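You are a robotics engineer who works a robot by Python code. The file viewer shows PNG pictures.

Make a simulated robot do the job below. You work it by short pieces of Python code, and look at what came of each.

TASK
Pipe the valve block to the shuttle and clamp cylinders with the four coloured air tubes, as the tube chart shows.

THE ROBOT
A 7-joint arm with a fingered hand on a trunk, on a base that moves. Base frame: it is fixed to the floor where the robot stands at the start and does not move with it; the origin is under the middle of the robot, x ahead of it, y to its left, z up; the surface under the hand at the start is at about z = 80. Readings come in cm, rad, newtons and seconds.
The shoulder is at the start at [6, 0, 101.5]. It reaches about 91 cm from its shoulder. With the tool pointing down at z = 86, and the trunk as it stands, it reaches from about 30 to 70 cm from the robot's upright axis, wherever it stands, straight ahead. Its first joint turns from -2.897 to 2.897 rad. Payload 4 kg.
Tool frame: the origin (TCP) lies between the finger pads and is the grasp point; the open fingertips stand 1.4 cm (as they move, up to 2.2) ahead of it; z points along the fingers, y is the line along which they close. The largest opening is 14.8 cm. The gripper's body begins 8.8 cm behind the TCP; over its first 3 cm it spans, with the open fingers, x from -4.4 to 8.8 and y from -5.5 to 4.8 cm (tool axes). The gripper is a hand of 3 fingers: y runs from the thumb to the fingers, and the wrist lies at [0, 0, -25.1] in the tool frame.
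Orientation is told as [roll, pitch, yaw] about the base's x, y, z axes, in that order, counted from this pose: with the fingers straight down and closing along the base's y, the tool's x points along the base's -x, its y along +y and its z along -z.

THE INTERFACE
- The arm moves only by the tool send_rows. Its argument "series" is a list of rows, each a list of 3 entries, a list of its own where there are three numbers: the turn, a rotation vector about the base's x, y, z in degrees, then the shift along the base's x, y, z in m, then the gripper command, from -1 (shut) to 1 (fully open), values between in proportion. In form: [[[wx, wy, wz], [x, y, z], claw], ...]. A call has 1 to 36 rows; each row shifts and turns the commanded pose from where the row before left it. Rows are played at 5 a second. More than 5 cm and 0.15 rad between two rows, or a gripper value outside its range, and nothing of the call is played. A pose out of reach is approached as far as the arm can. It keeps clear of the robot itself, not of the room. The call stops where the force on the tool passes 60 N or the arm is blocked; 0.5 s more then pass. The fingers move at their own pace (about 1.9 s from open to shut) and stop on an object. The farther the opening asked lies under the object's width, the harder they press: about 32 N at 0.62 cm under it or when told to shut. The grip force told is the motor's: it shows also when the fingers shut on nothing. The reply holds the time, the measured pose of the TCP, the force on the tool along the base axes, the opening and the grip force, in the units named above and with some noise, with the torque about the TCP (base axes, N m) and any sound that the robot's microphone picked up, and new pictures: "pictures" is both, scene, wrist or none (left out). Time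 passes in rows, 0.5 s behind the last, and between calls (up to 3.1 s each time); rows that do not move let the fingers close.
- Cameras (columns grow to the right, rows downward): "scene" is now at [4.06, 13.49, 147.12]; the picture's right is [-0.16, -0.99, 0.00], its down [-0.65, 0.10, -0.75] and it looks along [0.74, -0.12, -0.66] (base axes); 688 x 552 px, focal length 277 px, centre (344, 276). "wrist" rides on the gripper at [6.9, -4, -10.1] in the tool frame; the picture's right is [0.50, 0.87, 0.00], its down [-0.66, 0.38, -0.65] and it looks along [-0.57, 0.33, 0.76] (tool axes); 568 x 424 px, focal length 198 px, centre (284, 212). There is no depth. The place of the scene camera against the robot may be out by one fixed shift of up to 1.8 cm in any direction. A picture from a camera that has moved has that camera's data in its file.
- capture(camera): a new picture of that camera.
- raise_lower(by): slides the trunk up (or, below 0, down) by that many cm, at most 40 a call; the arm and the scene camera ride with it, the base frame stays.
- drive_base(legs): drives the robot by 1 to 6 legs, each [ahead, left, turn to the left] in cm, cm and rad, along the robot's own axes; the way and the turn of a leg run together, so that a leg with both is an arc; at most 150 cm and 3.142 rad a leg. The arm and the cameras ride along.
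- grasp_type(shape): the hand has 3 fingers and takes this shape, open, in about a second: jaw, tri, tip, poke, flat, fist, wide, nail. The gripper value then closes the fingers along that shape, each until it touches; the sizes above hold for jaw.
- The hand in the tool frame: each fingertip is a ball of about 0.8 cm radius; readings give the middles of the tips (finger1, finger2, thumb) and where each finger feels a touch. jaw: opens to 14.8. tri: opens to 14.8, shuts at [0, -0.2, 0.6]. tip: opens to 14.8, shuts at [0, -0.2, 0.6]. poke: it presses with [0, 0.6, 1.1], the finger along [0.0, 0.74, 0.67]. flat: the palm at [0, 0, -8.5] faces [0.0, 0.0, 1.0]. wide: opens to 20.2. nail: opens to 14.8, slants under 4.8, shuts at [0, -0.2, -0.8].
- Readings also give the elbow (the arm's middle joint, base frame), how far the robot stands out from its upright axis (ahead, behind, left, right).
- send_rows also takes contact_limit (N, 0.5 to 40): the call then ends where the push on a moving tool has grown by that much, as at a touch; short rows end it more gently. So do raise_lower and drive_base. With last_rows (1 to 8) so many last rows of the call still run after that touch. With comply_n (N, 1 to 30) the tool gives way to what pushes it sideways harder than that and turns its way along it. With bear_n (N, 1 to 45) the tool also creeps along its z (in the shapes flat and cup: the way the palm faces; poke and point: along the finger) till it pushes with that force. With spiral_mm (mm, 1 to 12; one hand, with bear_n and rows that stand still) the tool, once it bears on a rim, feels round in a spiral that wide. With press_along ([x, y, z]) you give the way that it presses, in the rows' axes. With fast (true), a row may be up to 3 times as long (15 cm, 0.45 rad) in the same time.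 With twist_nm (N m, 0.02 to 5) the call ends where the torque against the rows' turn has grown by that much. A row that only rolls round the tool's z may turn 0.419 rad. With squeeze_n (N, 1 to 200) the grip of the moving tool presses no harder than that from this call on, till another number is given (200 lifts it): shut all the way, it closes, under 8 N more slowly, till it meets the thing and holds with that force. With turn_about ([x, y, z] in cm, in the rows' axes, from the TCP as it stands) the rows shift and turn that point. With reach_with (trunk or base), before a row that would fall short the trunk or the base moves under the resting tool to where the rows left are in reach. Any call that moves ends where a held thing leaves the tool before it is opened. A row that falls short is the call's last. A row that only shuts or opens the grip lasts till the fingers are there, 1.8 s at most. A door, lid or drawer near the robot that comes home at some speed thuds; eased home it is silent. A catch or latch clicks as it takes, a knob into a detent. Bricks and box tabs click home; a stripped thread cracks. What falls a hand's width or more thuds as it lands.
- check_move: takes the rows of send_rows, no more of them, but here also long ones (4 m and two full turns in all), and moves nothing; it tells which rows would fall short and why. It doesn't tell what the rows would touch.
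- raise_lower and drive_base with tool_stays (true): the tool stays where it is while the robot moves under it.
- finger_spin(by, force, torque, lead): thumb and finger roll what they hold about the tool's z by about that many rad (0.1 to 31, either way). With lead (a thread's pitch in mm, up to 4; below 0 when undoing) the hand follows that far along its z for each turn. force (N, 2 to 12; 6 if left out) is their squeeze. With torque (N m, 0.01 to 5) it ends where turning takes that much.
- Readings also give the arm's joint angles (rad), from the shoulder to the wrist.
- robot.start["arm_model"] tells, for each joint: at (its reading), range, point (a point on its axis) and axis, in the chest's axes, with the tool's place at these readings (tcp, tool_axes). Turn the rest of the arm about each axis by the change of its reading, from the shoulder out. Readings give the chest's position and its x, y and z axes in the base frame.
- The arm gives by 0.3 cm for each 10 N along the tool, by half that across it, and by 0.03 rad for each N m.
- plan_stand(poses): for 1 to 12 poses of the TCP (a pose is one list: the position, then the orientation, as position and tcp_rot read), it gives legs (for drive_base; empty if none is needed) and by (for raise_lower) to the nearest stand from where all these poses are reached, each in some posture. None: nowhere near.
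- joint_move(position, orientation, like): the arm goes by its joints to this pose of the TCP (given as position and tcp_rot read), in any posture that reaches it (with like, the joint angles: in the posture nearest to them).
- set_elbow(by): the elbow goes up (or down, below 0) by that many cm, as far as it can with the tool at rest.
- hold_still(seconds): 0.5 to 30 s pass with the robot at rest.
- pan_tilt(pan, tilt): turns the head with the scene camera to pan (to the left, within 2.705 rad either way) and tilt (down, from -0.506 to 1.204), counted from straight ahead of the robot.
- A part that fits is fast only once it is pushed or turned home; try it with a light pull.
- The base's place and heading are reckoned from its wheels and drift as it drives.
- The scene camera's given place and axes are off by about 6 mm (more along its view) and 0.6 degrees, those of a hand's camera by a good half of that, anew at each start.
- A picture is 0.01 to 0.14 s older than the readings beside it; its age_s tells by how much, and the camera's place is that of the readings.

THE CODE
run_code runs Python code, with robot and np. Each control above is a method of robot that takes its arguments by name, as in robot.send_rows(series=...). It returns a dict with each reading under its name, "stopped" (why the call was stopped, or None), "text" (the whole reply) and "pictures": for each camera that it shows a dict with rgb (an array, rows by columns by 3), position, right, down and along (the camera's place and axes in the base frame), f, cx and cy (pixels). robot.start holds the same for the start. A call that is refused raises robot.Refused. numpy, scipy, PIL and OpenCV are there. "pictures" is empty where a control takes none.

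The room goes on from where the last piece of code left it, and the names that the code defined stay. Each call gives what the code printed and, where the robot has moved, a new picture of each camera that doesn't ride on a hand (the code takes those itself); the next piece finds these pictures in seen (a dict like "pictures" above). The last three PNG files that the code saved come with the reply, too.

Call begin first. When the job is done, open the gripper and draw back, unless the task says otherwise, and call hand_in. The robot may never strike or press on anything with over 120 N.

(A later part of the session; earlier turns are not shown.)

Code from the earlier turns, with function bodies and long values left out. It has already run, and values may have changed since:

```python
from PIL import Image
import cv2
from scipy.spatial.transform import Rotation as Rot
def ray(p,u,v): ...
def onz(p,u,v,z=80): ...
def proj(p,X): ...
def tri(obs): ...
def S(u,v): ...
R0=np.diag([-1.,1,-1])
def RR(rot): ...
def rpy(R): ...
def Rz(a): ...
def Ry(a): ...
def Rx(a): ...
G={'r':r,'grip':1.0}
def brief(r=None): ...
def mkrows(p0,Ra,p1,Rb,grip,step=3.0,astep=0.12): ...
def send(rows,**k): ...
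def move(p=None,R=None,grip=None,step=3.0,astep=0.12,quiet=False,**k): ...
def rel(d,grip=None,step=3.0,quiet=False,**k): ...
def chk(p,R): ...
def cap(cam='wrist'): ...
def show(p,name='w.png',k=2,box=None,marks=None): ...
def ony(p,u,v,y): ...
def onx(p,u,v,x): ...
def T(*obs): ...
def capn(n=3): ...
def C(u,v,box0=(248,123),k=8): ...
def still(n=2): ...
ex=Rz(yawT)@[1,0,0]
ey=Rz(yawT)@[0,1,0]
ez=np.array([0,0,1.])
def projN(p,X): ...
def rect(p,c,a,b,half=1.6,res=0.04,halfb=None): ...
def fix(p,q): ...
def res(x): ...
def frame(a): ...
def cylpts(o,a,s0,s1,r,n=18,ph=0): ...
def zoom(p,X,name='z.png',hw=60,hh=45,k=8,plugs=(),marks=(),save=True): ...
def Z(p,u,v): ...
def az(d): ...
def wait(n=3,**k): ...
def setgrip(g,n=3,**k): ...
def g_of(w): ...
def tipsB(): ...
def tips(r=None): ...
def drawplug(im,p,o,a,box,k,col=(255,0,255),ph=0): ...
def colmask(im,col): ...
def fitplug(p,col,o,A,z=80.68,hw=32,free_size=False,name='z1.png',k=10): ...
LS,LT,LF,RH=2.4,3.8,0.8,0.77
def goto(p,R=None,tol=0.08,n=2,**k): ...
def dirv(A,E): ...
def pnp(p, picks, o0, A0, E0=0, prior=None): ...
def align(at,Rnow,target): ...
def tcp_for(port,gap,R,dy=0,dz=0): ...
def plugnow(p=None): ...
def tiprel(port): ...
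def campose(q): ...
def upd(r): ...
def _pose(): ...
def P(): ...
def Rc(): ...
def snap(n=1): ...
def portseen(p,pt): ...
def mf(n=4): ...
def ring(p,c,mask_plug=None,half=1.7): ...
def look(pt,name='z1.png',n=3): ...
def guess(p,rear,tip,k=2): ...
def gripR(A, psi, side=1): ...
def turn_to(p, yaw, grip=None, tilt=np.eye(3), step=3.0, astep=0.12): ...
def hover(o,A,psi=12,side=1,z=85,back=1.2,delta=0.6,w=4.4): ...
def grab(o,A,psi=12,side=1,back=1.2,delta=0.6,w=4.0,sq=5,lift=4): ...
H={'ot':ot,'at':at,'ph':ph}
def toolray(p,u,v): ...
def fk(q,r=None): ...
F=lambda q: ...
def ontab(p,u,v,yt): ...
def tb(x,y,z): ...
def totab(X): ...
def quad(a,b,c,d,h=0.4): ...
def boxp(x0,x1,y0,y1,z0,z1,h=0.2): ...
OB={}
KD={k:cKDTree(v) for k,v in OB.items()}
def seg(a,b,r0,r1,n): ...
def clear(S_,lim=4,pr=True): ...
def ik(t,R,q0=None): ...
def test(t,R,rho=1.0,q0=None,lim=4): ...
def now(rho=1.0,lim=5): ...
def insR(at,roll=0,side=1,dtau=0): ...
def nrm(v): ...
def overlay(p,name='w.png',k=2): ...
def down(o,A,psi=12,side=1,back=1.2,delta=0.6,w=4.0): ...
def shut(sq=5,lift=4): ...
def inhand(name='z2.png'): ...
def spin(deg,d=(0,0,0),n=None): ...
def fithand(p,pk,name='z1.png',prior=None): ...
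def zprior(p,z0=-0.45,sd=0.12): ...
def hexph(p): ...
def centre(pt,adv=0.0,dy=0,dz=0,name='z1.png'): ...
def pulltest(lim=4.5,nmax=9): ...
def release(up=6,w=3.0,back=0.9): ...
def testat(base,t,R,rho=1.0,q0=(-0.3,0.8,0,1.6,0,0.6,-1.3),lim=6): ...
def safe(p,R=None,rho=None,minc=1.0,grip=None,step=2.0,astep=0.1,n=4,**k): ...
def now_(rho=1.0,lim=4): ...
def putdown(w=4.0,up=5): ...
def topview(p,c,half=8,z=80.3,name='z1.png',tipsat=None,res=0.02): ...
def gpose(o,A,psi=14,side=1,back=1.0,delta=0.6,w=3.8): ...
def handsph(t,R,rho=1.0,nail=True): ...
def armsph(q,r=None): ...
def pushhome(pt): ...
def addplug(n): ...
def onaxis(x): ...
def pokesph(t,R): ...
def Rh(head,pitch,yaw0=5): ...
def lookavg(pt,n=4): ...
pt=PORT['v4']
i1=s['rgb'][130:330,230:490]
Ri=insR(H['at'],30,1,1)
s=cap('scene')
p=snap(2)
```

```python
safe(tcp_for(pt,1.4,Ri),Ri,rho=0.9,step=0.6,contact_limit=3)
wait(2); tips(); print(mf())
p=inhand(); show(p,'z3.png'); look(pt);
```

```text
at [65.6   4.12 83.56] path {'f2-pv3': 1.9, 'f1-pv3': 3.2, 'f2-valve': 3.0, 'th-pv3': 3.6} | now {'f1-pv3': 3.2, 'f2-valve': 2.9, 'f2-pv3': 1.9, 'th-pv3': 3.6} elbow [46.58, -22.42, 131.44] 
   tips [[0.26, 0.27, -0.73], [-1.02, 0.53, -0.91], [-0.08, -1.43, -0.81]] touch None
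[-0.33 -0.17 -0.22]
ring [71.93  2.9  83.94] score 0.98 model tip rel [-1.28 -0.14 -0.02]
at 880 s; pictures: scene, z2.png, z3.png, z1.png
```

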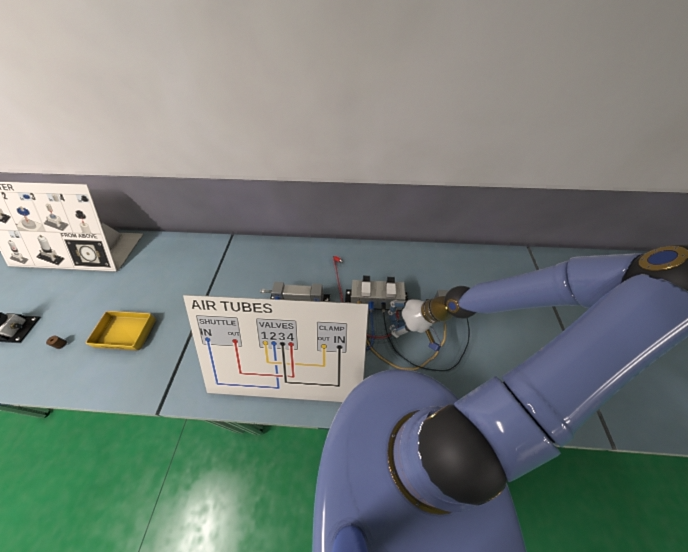

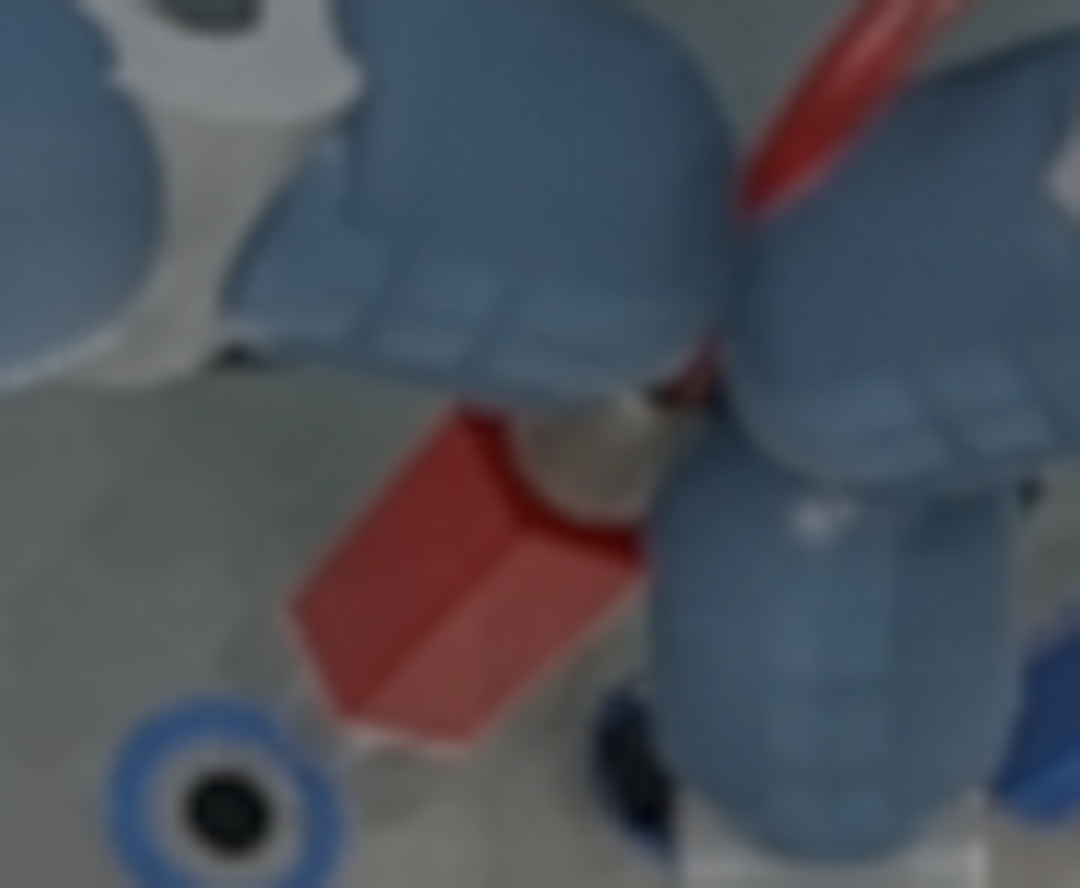

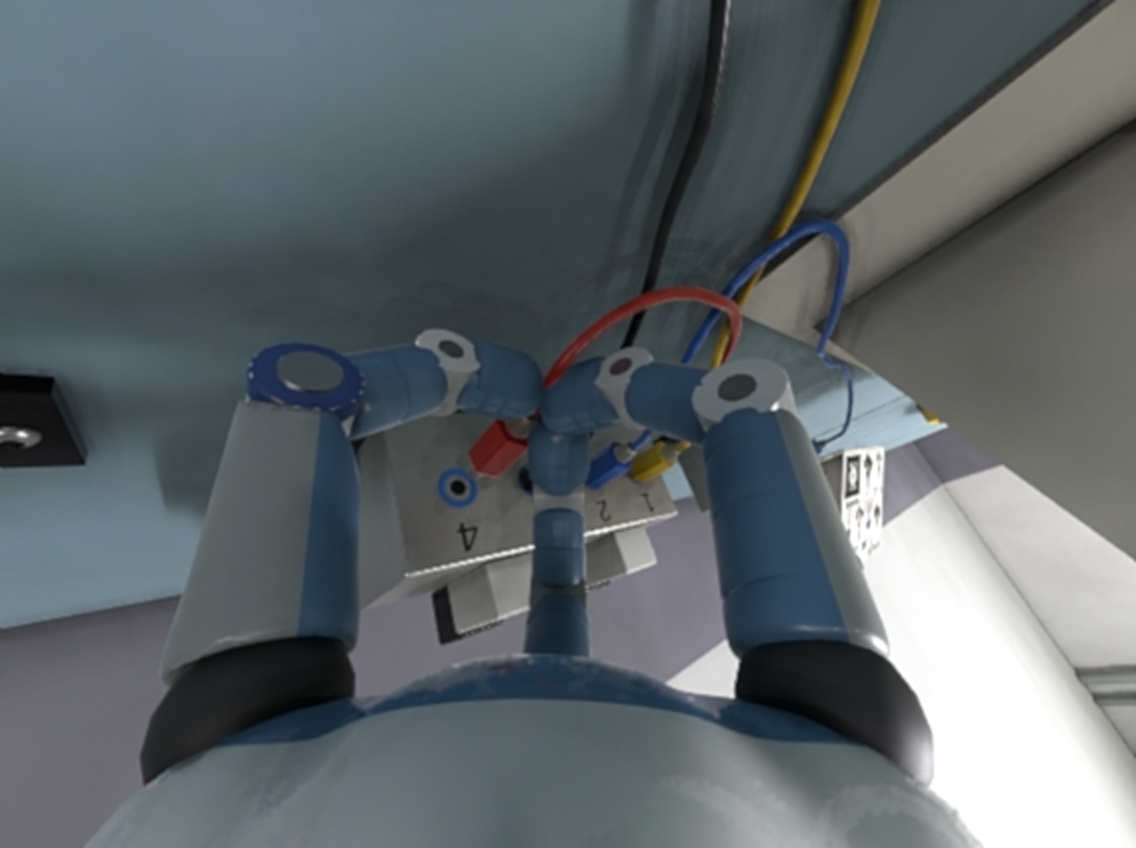

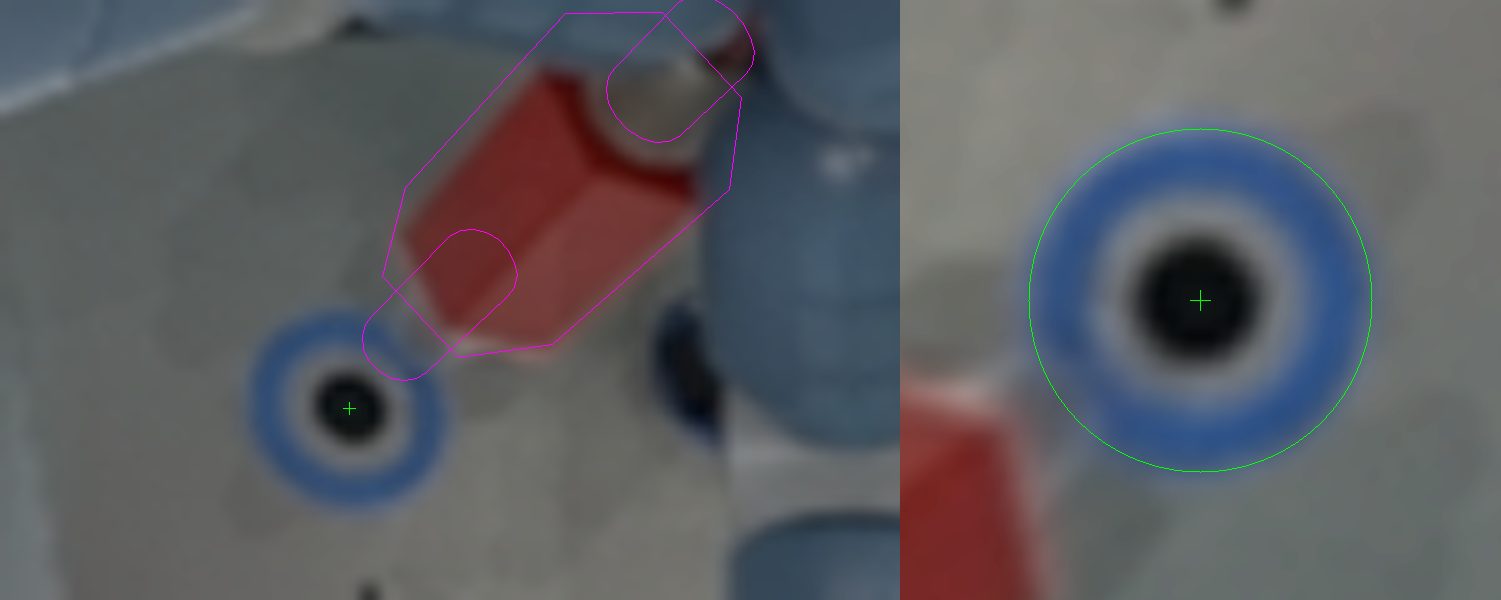

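```python
fithand(p,[(LS,0,285,608),(LS,1,340,717),(LS,2,462,750),(0,0,458,403),(0,1,527,522),(0,2,650,566)],name='z2.png',prior=zprior(p,-0.40))
Ri=insR(H['at'],30,1,0)
test(tcp_for(pt,-1.45,Ri),Ri,0.9)
safe(tcp_for(pt,1.2,Ri),Ri,rho=0.9,step=0.5)
centre(pt,0.45); centre(pt,0.2); look(pt); 
```

```text
rear [66.95  3.23 83.82] az -1.7 el 0.9 rms 0.24 sd [0.11 0.07 0.05 0.66 0.61]
 in tool: rear [-1.44 -0.7  -0.33] axis [-0.98 -0.07  0.19] tip [-5.11 -0.95  0.37]
 angle from finger2 33.9 tau 10.9 rear ahead 1.39
ik err 0.00 [ 1.09  1.06  0.84  2.25 -0.98  0.19 -1.11] elbow [ 47.46 -22.83 129.72] clear {'f1-valve': 3.9, 'f1-pv3': 1.9, 'f2-valve': 0.2, 'f2-pv3': 1.5, 'th-valve': 3.0, 'th-pv3': 2.8}
at [65.56  4.18 83.7 ] path {'f1-pv3': 3.1, 'f2-valve': 2.7, 'f2-pv3': 2.0, 'th-pv3': 3.6} | now {'f1-pv3': 3.1, 'f2-valve': 2.8, 'f2-pv3': 2.0, 'th-pv3': 3.6} elbow [46.8, -22.43, 131.12] 
ring [71.92  2.82 83.9 ] score 0.98 model tip rel [-1.3   0.1   0.03]
ring [71.92  2.78 84.06] score 0.98 model tip rel [-0.86 -0.1  -0.05]
ring [71.93  2.92 84.04] score 0.98 model tip rel [-0.61  0.02 -0.01]
at 882 s; pictures: scene, z2.png, z1.png
```

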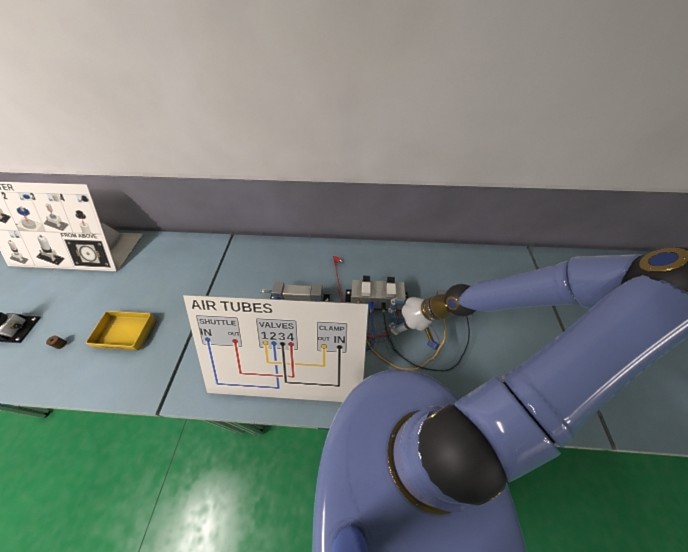

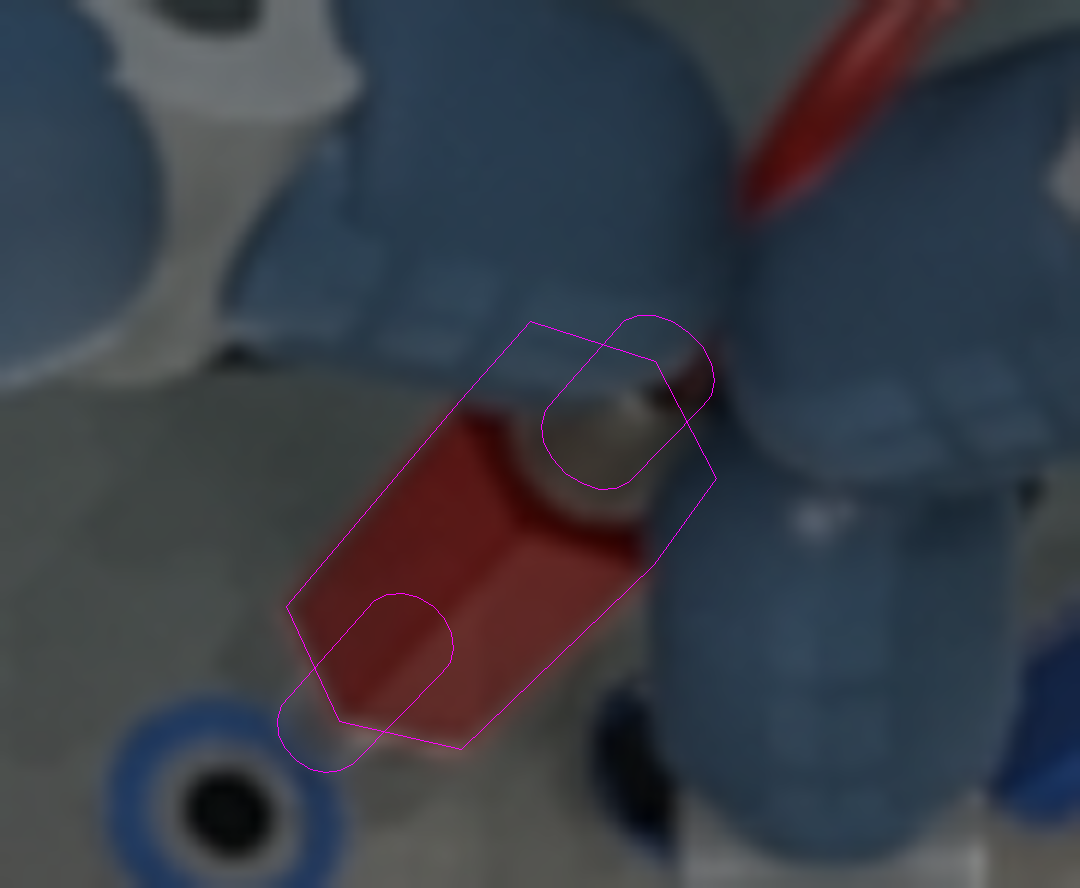

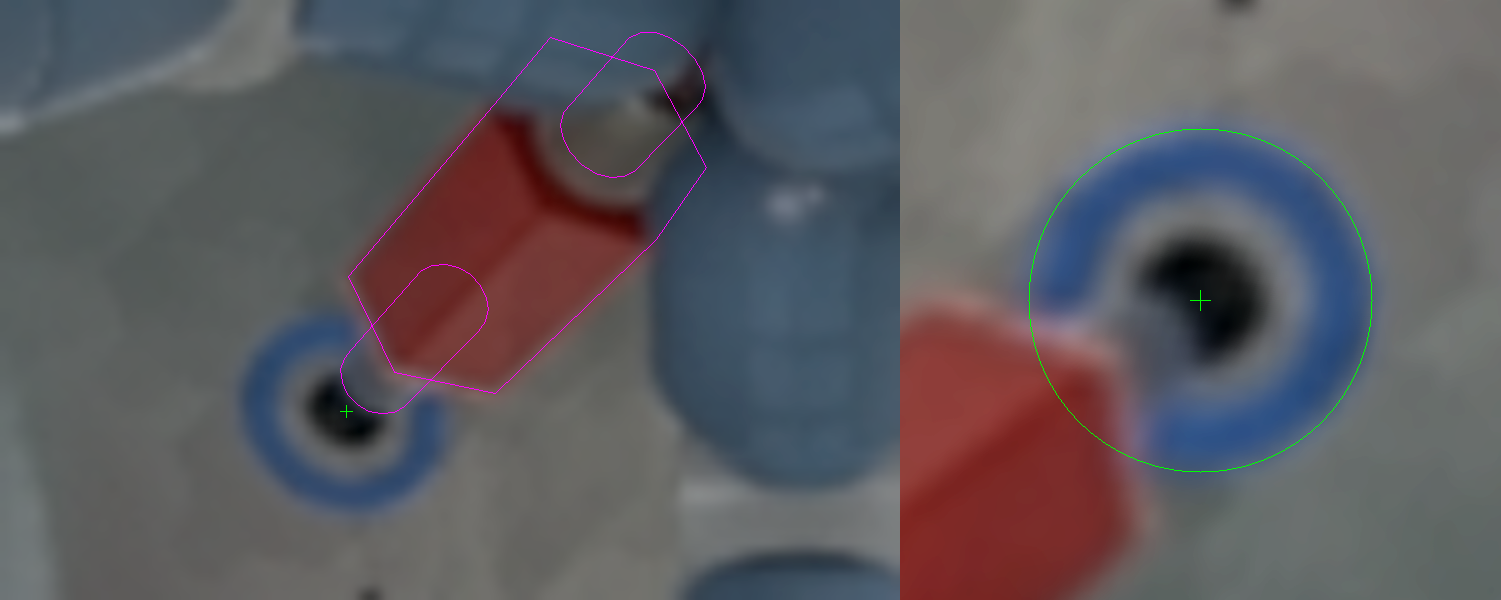

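```python
rel(-ey*0.03+ez*0.03,quiet=True)
r=rel(ex*1.3,step=0.1,contact_limit=2); tips(); print(mf()); now(0.9)
p,X,e=look(pt)
```

```text
t 885.3 pos [67.09, 4.1, 83.78] rot [0.523, -0.2, -0.102] F [-2.0, 0.5, -0.4] T [0.02, 0.01, -0.04] w 0.41 ff 5.7 stop stopped in row 12: the force on the tool changed by as much as was asked; the commanded pose now lies on the row's line, as far along as the tool got
    touch [None, None, [-0.55, -0.88, -0.67]]
    joints allow a turn about the tool's z of [6.283, -2.269]
    stopped in row 12 the force on the tool changed by as much as was asked; the commanded pose now lies on the row's line, as far along as the tool got
   tips [[0.2, 0.14, -0.75], [-0.86, 0.54, -0.9], [-0.08, -1.43, -0.81]] touch [None, None, [-0.55, -0.88, -0.67]]
[-1.48  0.31  0.17]
clear {'f1-pv3': 2.3, 'f2-valve': 1.2, 'f2-pv3': 1.7, 'th-valve': 4.1, 'th-pv3': 3.2}
ring [71.92  2.8  84.08] score 0.98 model tip rel [0.36 0.03 0.03]
at 886 s; pictures: scene, z1.png
```

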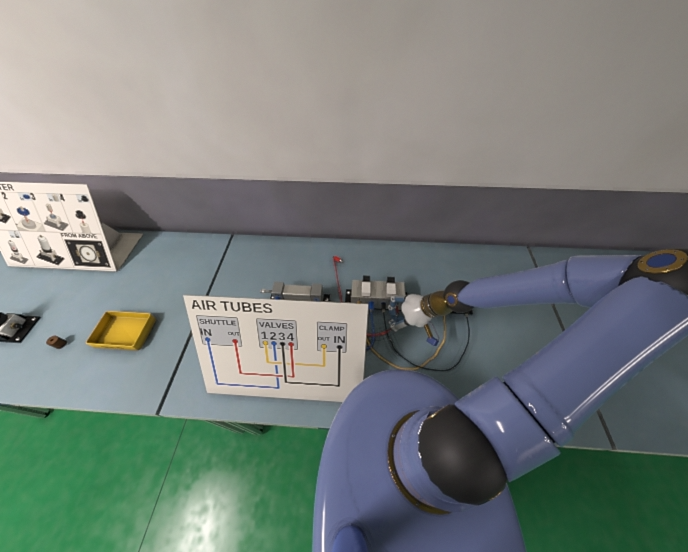

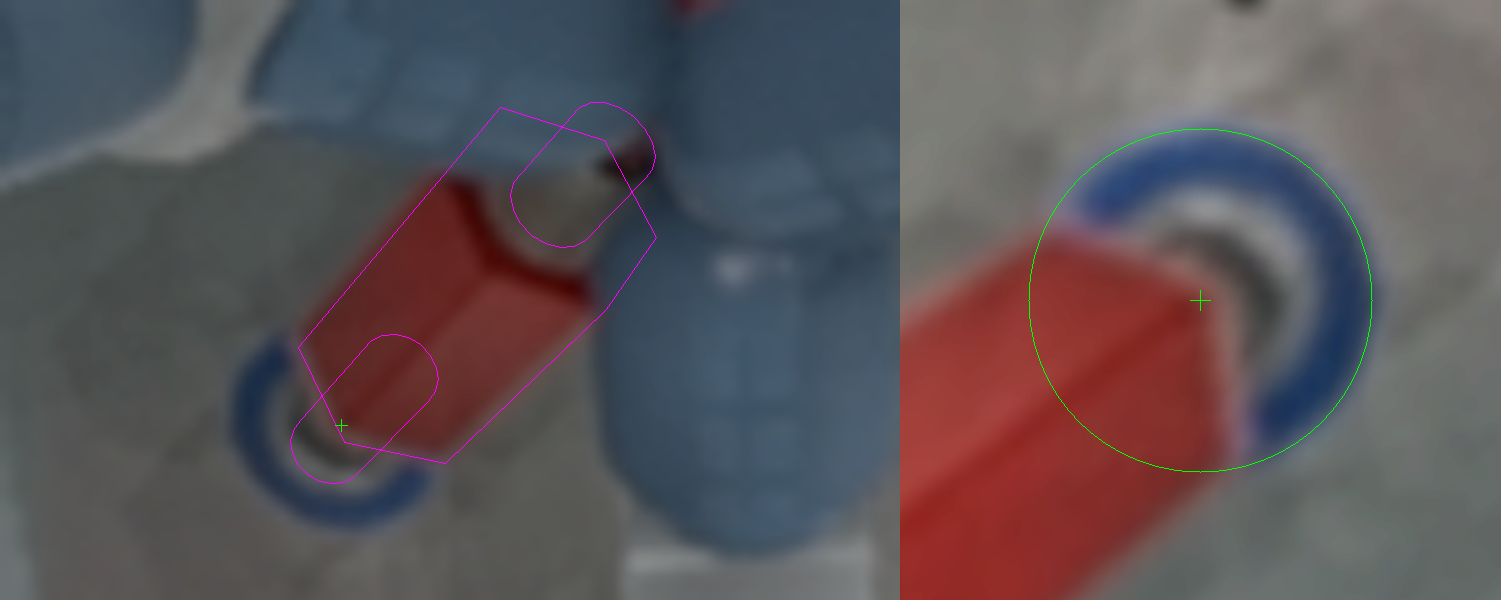

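```python
pushhome(pt)
```

```text
t 889.8 pos [67.72, 4.0, 84.02] rot [0.523, -0.2, -0.102] F [-4.7, 1.5, 0.3] T [0.0, 0.03, -0.01] w 0.06 ff 15.0 stop stopped in row 11: the force on the tool changed by as much as was asked; the commanded pose now lies on the row's line, as far along as the tool got
    touch [None, None, [-0.24, -0.68, -0.7]]
    joints allow a turn about the tool's z of [6.283, -2.269]
    stopped in row 11 the force on the tool changed by as much as was asked; the commanded pose now lies on the row's line, as far along as the tool got
   tips [[0.18, -0.1, -0.94], [-0.71, 0.43, -0.88], [-0.02, -1.11, -0.91]] touch [None, None, [-0.24, -0.68, -0.7]]
[-4.88  0.52  0.19] {'f1-pv3': 2.0, 'f2-valve': 0.7, 'f2-pv3': 1.6, 'th-valve': 3.5, 'th-pv3': 3.0}
t 893.3 pos [68.16, 4.0, 83.95] rot [0.523, -0.202, -0.102] F [-6.0, 0.5, 0.3] T [0.03, -0.09, -0.1] w 0.0 ff 14.9 stop stopped in row 11: the force on the tool changed by as much as was asked; the commanded pose now lies on the row's line, as far along as the tool got
    touch [None, [-5.25, 2.32, -3.69], [-0.2, -0.73, -0.58]]
    joints allow a turn about the tool's z of [6.283, -2.269]
    stopped in row 11 the force on the tool changed by as much as was asked; the commanded pose now lies on the row's line, as far along as the tool got
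   tips [[0.2, -0.1, -0.86], [-0.66, 0.39, -0.84], [-0.02, -1.11, -0.91]] touch [None, [-5.25, 2.32, -3.69], [-0.2, -0.73, -0.58]]
[-5.66  0.28  0.37] {'f1-pv3': 2.0, 'f2-valve': 0.5, 'f2-pv3': 1.6, 'th-valve': 3.3, 'th-pv3': 3.0}
at 894 s; pictures: scene, z1.png
```

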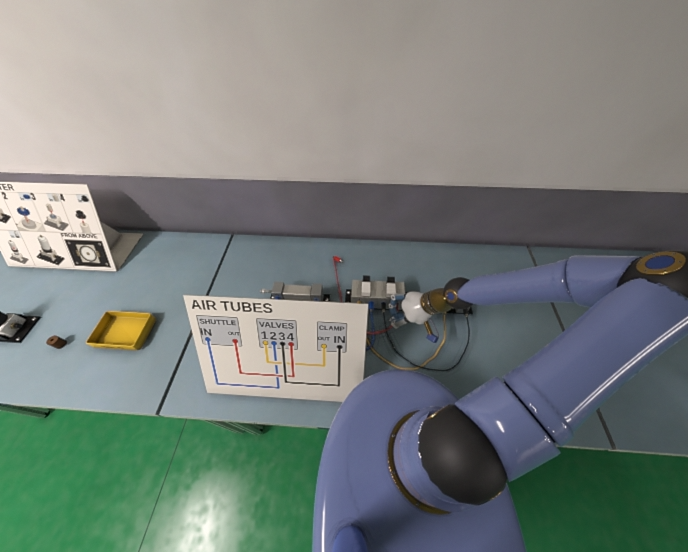

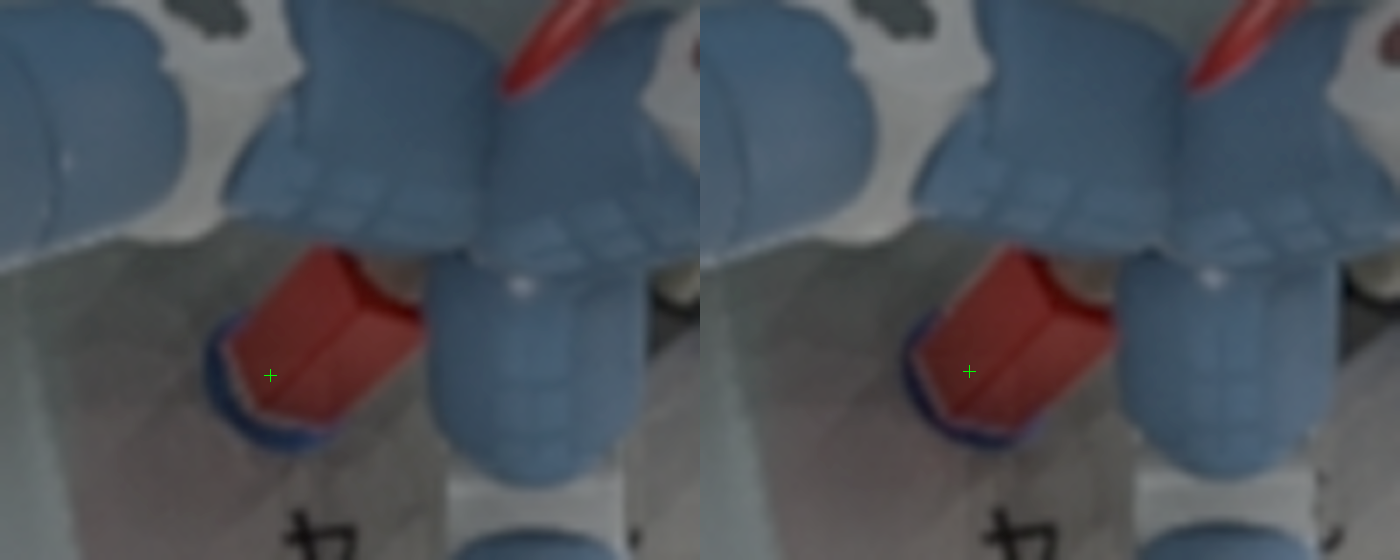

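```python
c=P()+Rc()@np.array([-5.25,2.32,-3.69]); print(totab(c))
gp=P()+Rc()@np.array([-0.4,-0.6,-0.5]); print(totab(gp))
for nm,ax,deg in [('pitch',-ey,5),('yaw',ez,5),('roll',ex,6),('roll',ex,-6),('toolz',-Rc()[:,2],6)]:
    Q_=Rot.from_rotvec(ax*np.radians(deg)).as_matrix(); print(nm,deg,totab(gp+Q_@(c-gp))-totab(c))
p=snap(3); show(p,'z1.png',k=4,box=(180,160,400,330))
```

```text
[71.8   8.68 89.19]
[67.86  7.89 84.09]
pitch 5 [-0.46  0.    0.32]
yaw 5 [-0.08  0.34  0.  ]
roll 6 [-0.   -0.54  0.06]
roll -6 [ 0.    0.53 -0.11]
toolz 6 [-0.36  0.44  0.17]
at 894 s; pictures: z1.png
```

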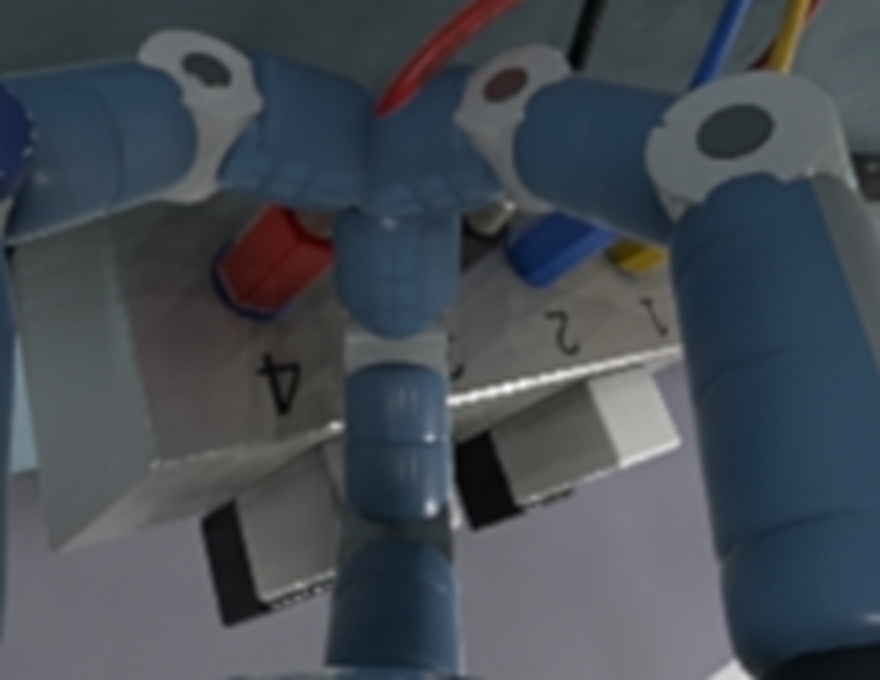

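```python
rel(-ex*0.2,quiet=True); print(mf())
w_=(-ey*4.0-Rc()[:,2]*3.5); ta=Rc()@np.array([-0.4,-0.6,-0.5])
r=send([[list(map(float,w_/4)),[0,0,0],-1.0]]*4,turn_about=list(map(float,ta))); brief(); f=mf(); print(f); tips()
r=rel(ex*1.2,step=0.1,contact_limit=max(8,19+f[0])); tips(); print(mf(),now_(0.9))
p=snap(4); _=zoom(p,pt-ex*1.5,'z2.png',hw=45,hh=37,k=12,marks=[pt])
```

```text
[-2.43  0.23  0.36]
t 896.8 pos [67.98, 3.82, 83.93] rot [0.518, -0.296, -0.052] F [-2.5, 0.2, -1.2] T [-0.02, 0.0, -0.04] w 0.0 ff 15.5 stop None
    touch [None, None, [-0.16, -0.7, -0.81]]
    joints allow a turn about the tool's z of [6.283, -3.665]
[-2.56 -0.14 -0.77]
   tips [[0.2, -0.1, -0.86], [-0.66, 0.39, -0.84], [0.02, -1.07, -0.89]] touch [None, None, [-0.1, -0.52, -0.53]]
t 900.9 pos [68.25, 3.94, 83.81] rot [0.522, -0.299, -0.057] F [-7.3, -0.1, -0.6] T [0.0, 0.01, -0.02] w 0.0 ff 14.9 stop stopped in row 13: the force on the tool changed by as much as was asked; the commanded pose now lies on the row's line, as far along as the tool got
    touch [None, None, [-0.13, -0.58, -0.48]]
    joints allow a turn about the tool's z of [6.283, -3.665]
    heard snap
    stopped in row 13 the force on the tool changed by as much as was asked; the commanded pose now lies on the row's line, as far along as the tool got
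   tips [[0.17, -0.06, -0.77], [-0.5, 0.48, -0.96], [0.02, -1.07, -0.89]] touch [None, None, [-0.13, -0.58, -0.48]]
[-6.51 -0.67 -1.7 ] {'f1-valve': 3.9, 'f1-pv3': 2.0, 'f2-valve': 0.7, 'f2-pv3': 1.6, 'th-valve': 2.7, 'th-pv3': 2.8}
at 902 s; pictures: scene, z2.png
```

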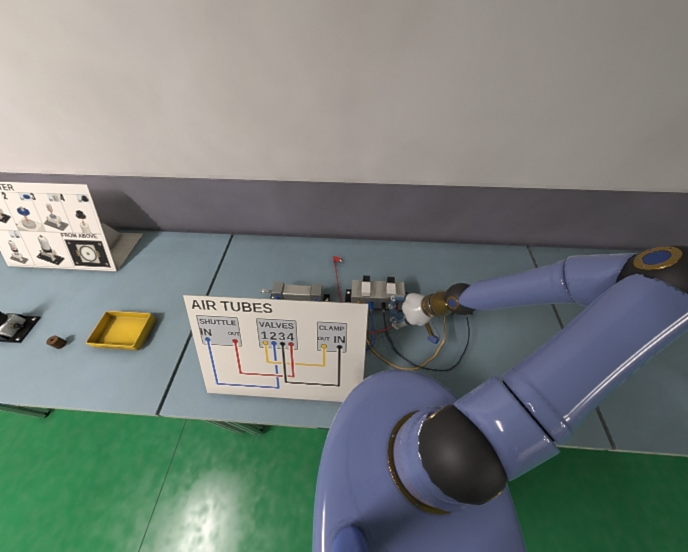

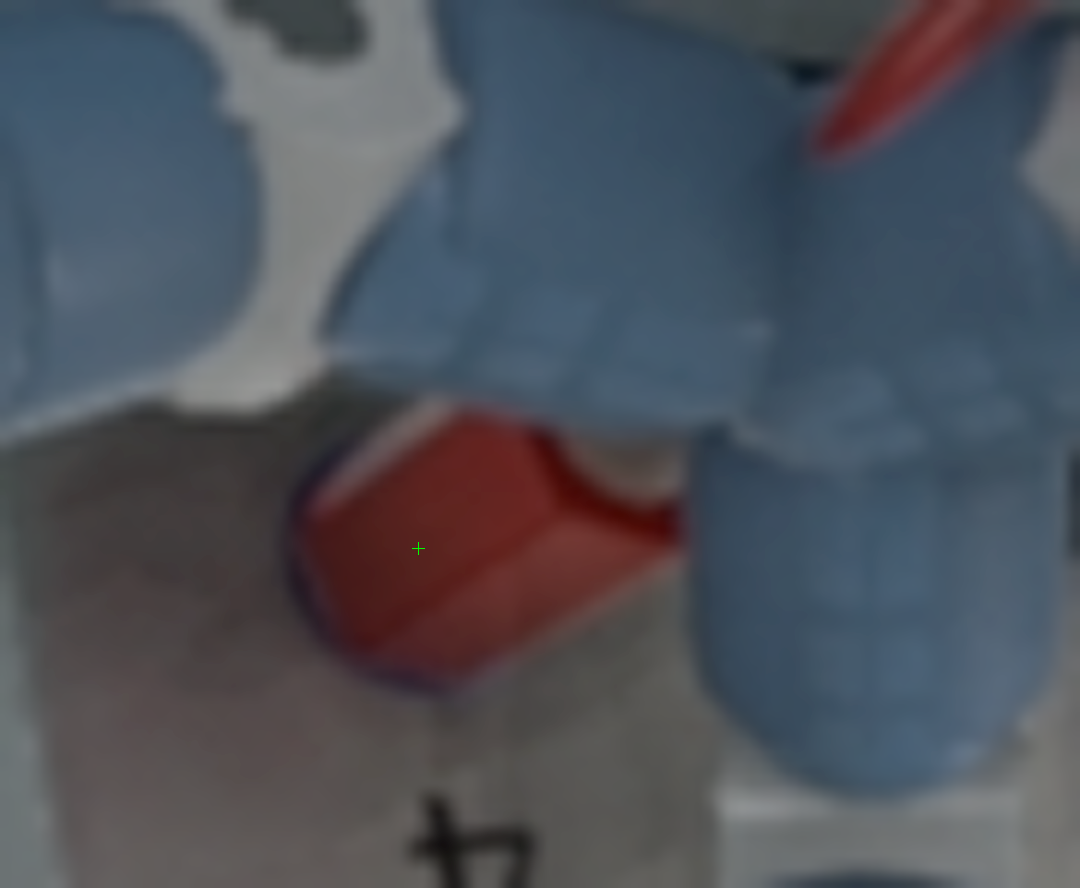

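```python
pulltest(); release(); addplug('v4')
p=snap(2); show(p,'z3.png')
safe([70,0,98],Rz(-5)@R0,step=2.5); G['yaw']=-5
safe(tb(86,20,97),Rz(-30)@R0,step=2.5,grip=g_of(7),rho=4.3); G['yaw']=-30
safe(tb(89,26,91),Rz(-60)@R0,step=2.5,grip=g_of(7),rho=4.3); G['yaw']=-60
wait(2); p=snap(3); show(p,'z2.png'); topview(p,tb(90,26.5,80),half=9,res=0.025)
```

```text
[-2.46  0.01 -0.76] [ 0.79 -1.42 -1.68] [ 3.62  0.   -0.38] [ 3.77 -0.21 -0.71] [ 3.8  -0.15 -0.15] [ 1.96 -0.3   0.01] [ 3.27 -0.   -0.22] [-0.06  0.05 -0.26] [0.35 0.09 0.18] 
   tips [[2.02, 1.11, -0.83], [-2.04, 1.06, -0.81], [-0.05, -2.28, -0.78]] touch None
clear {}
at [69.95  0.12 97.89] path {} | now {} elbow [46.33, -12.38, 141.47] 
at [87.18 13.9  97.08] path {} | now {} elbow [60.58, -1.84, 131.71] 
at [90.63 19.78 90.9 ] path {} | now {} elbow [63.42, 4.73, 125.82]
at 926 s; pictures: scene, z3.png, z2.png, z1.png
```

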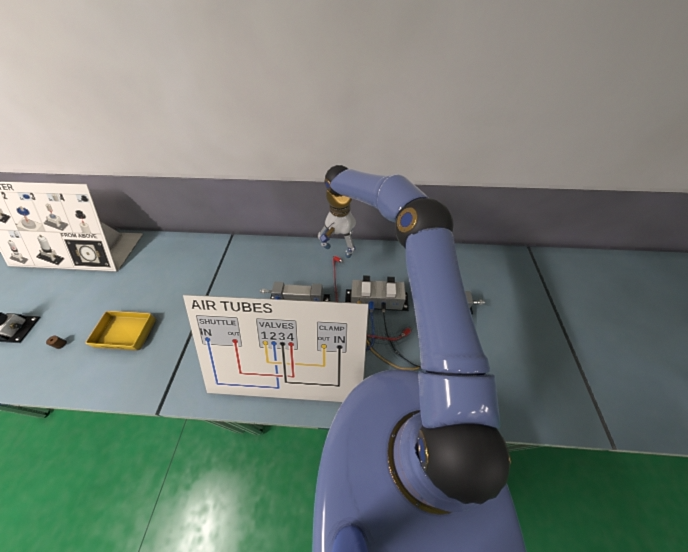

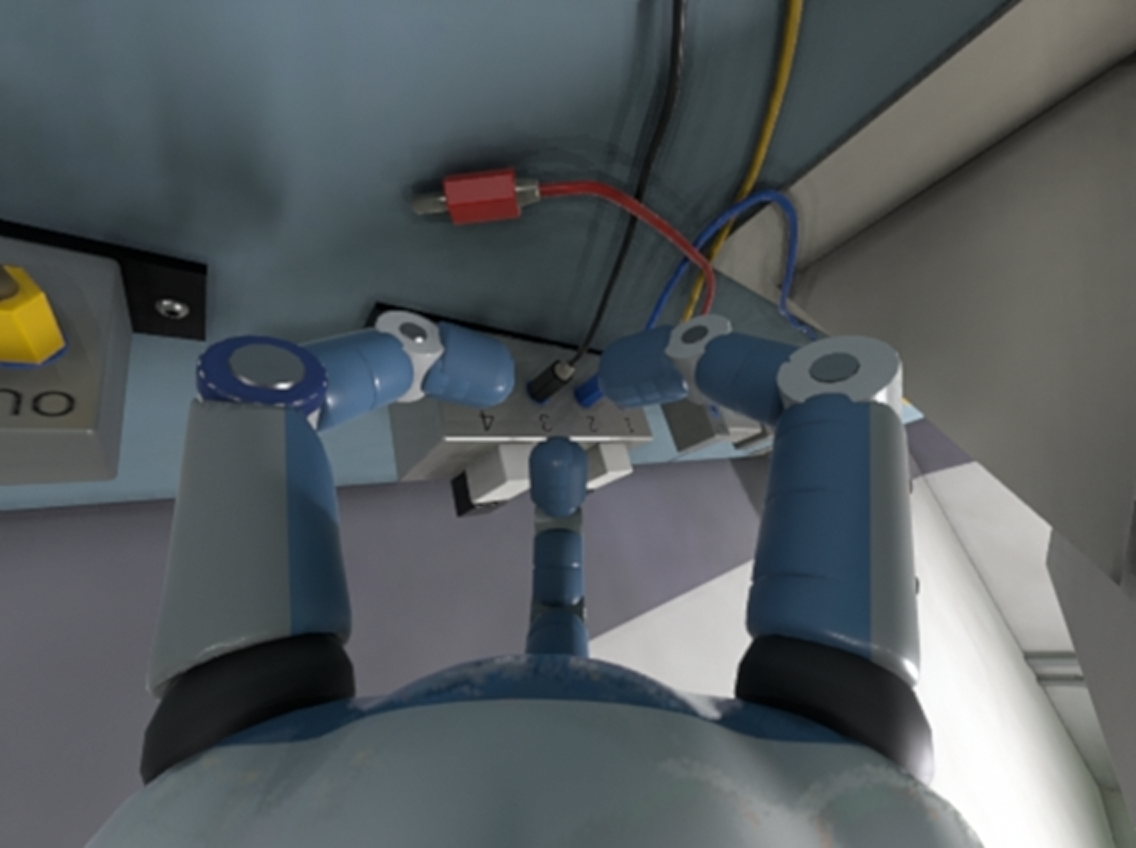

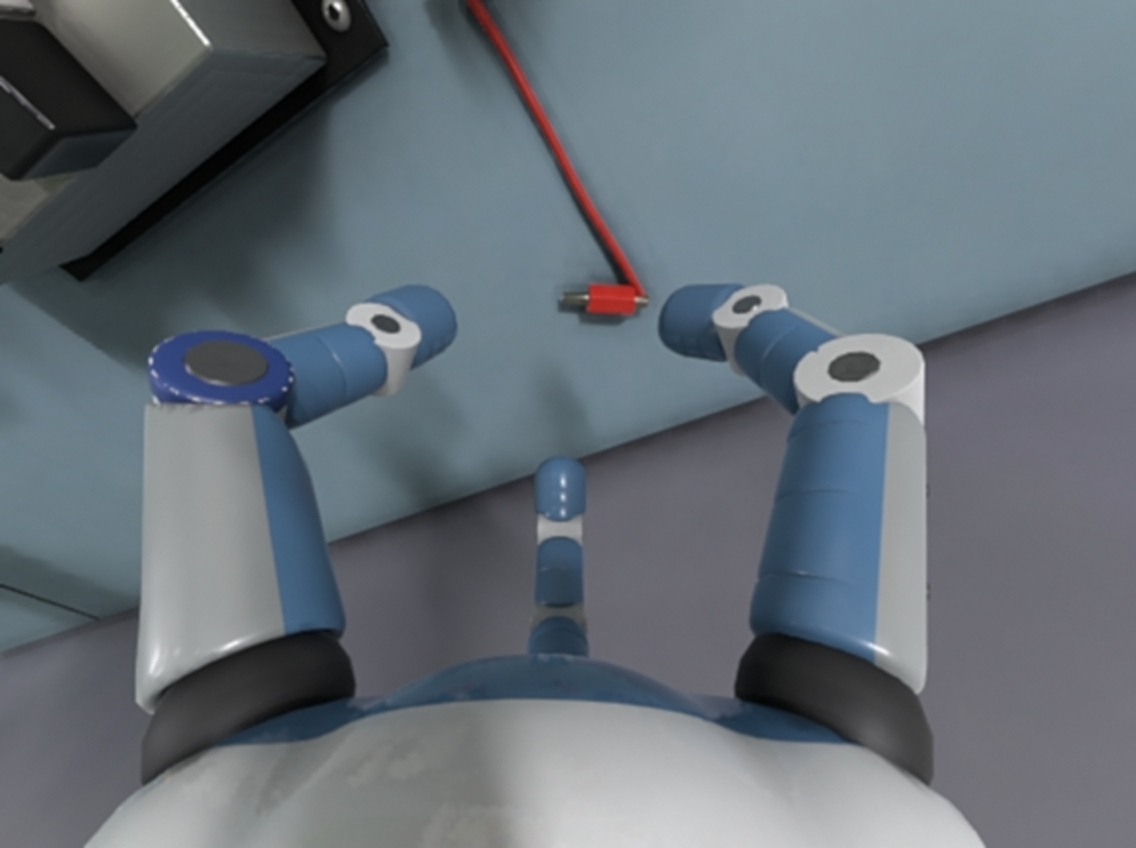

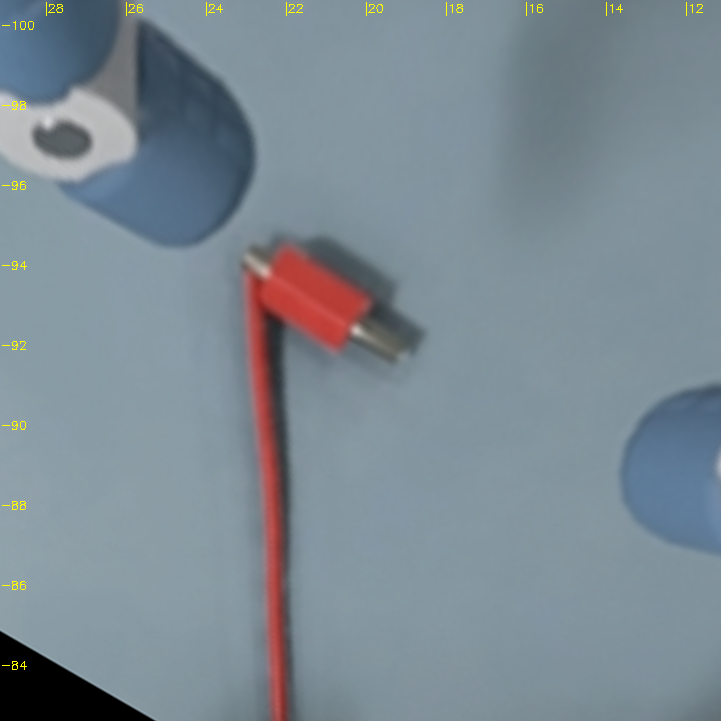

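```python
del OB['pv4'],KD['pv4']
s=seen['scene']; ob,Ab=guess(s,(403,333),(413,329),k=1); print(ob,Ab)
safe(tb(86,20,98),Rz(-50)@R0,step=2.5,rho=4.3)
safe([64,-0.5,97],Rz(-50)@R0,step=2.5,rho=4.3); G['yaw']=-50
safe([63.5,-0.5,89],Rz(-50)@R0,step=2.0,rho=4.3)
wait(2); p=snap(3); show(p,'z2.png'); topview(p,[63,0],half=9,res=0.025)
```

```text
[62.43 -0.03 80.68] -68.37716340588729
at [87.12 13.92 98.13] path {} | now {} elbow [59.38, -1.28, 132.62] 
at [64.21 -0.21 96.97] path {} | now {} elbow [42.66, -8.27, 145.43] 
at [63.54 -0.64 89.12] path {} | now {} elbow [48.92, -9.51, 141.45]
at 932 s; pictures: scene, z2.png, z1.png
```

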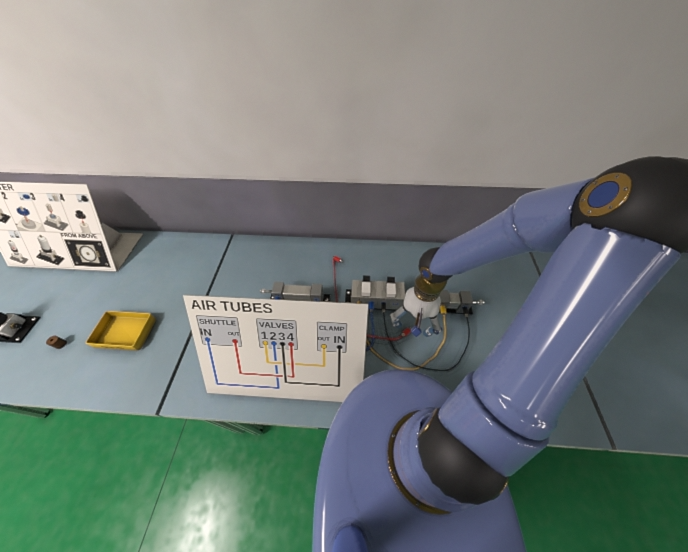

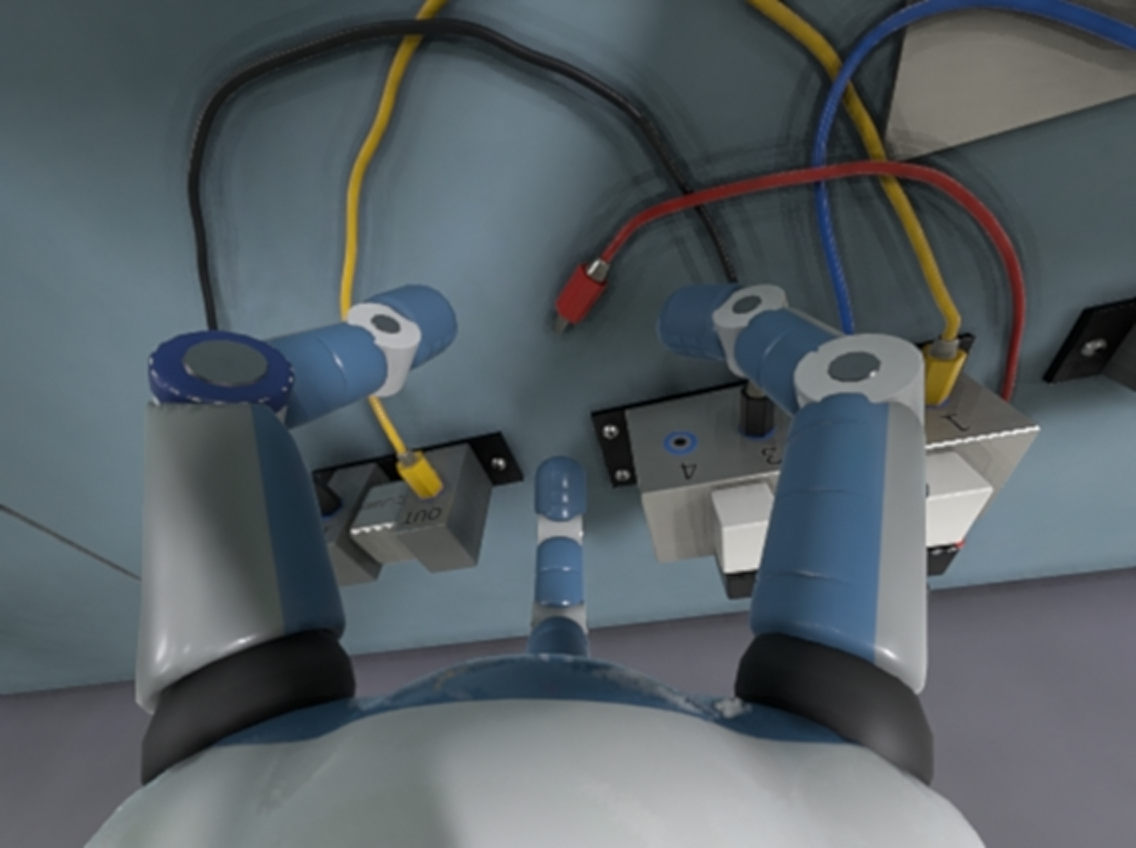

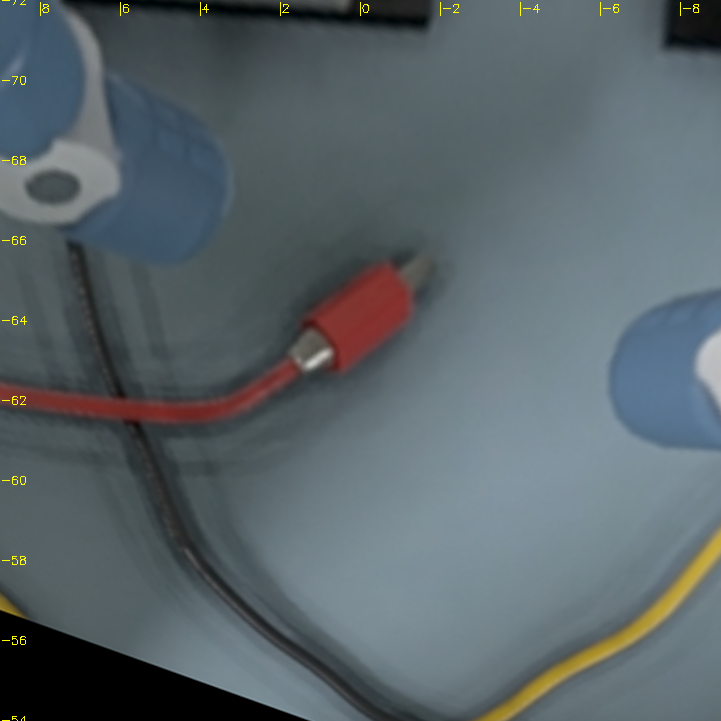

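```python
ob=np.array([63.1,0.85,80.68]); Ab=-52
hover(ob,Ab,26,1,z=86,w=6); now(3.8)
p=snap(3); ob,Ab=fitplug(p,'r',ob,Ab,name='z2.png')
topview(p,ob,half=7,z=81.0,tipsat=gpose(ob,Ab,psi=26,side=1,back=1.1,delta=0.85,w=3.5)); show(p,'z3.png')
```

```text
clear {'f2-valve': 2.7}
plug rear [63.15  0.92 80.68] az -51.1 roll -0.00 [] cost 42.1
at 933 s; pictures: scene, z2.png, z1.png, z3.png
```

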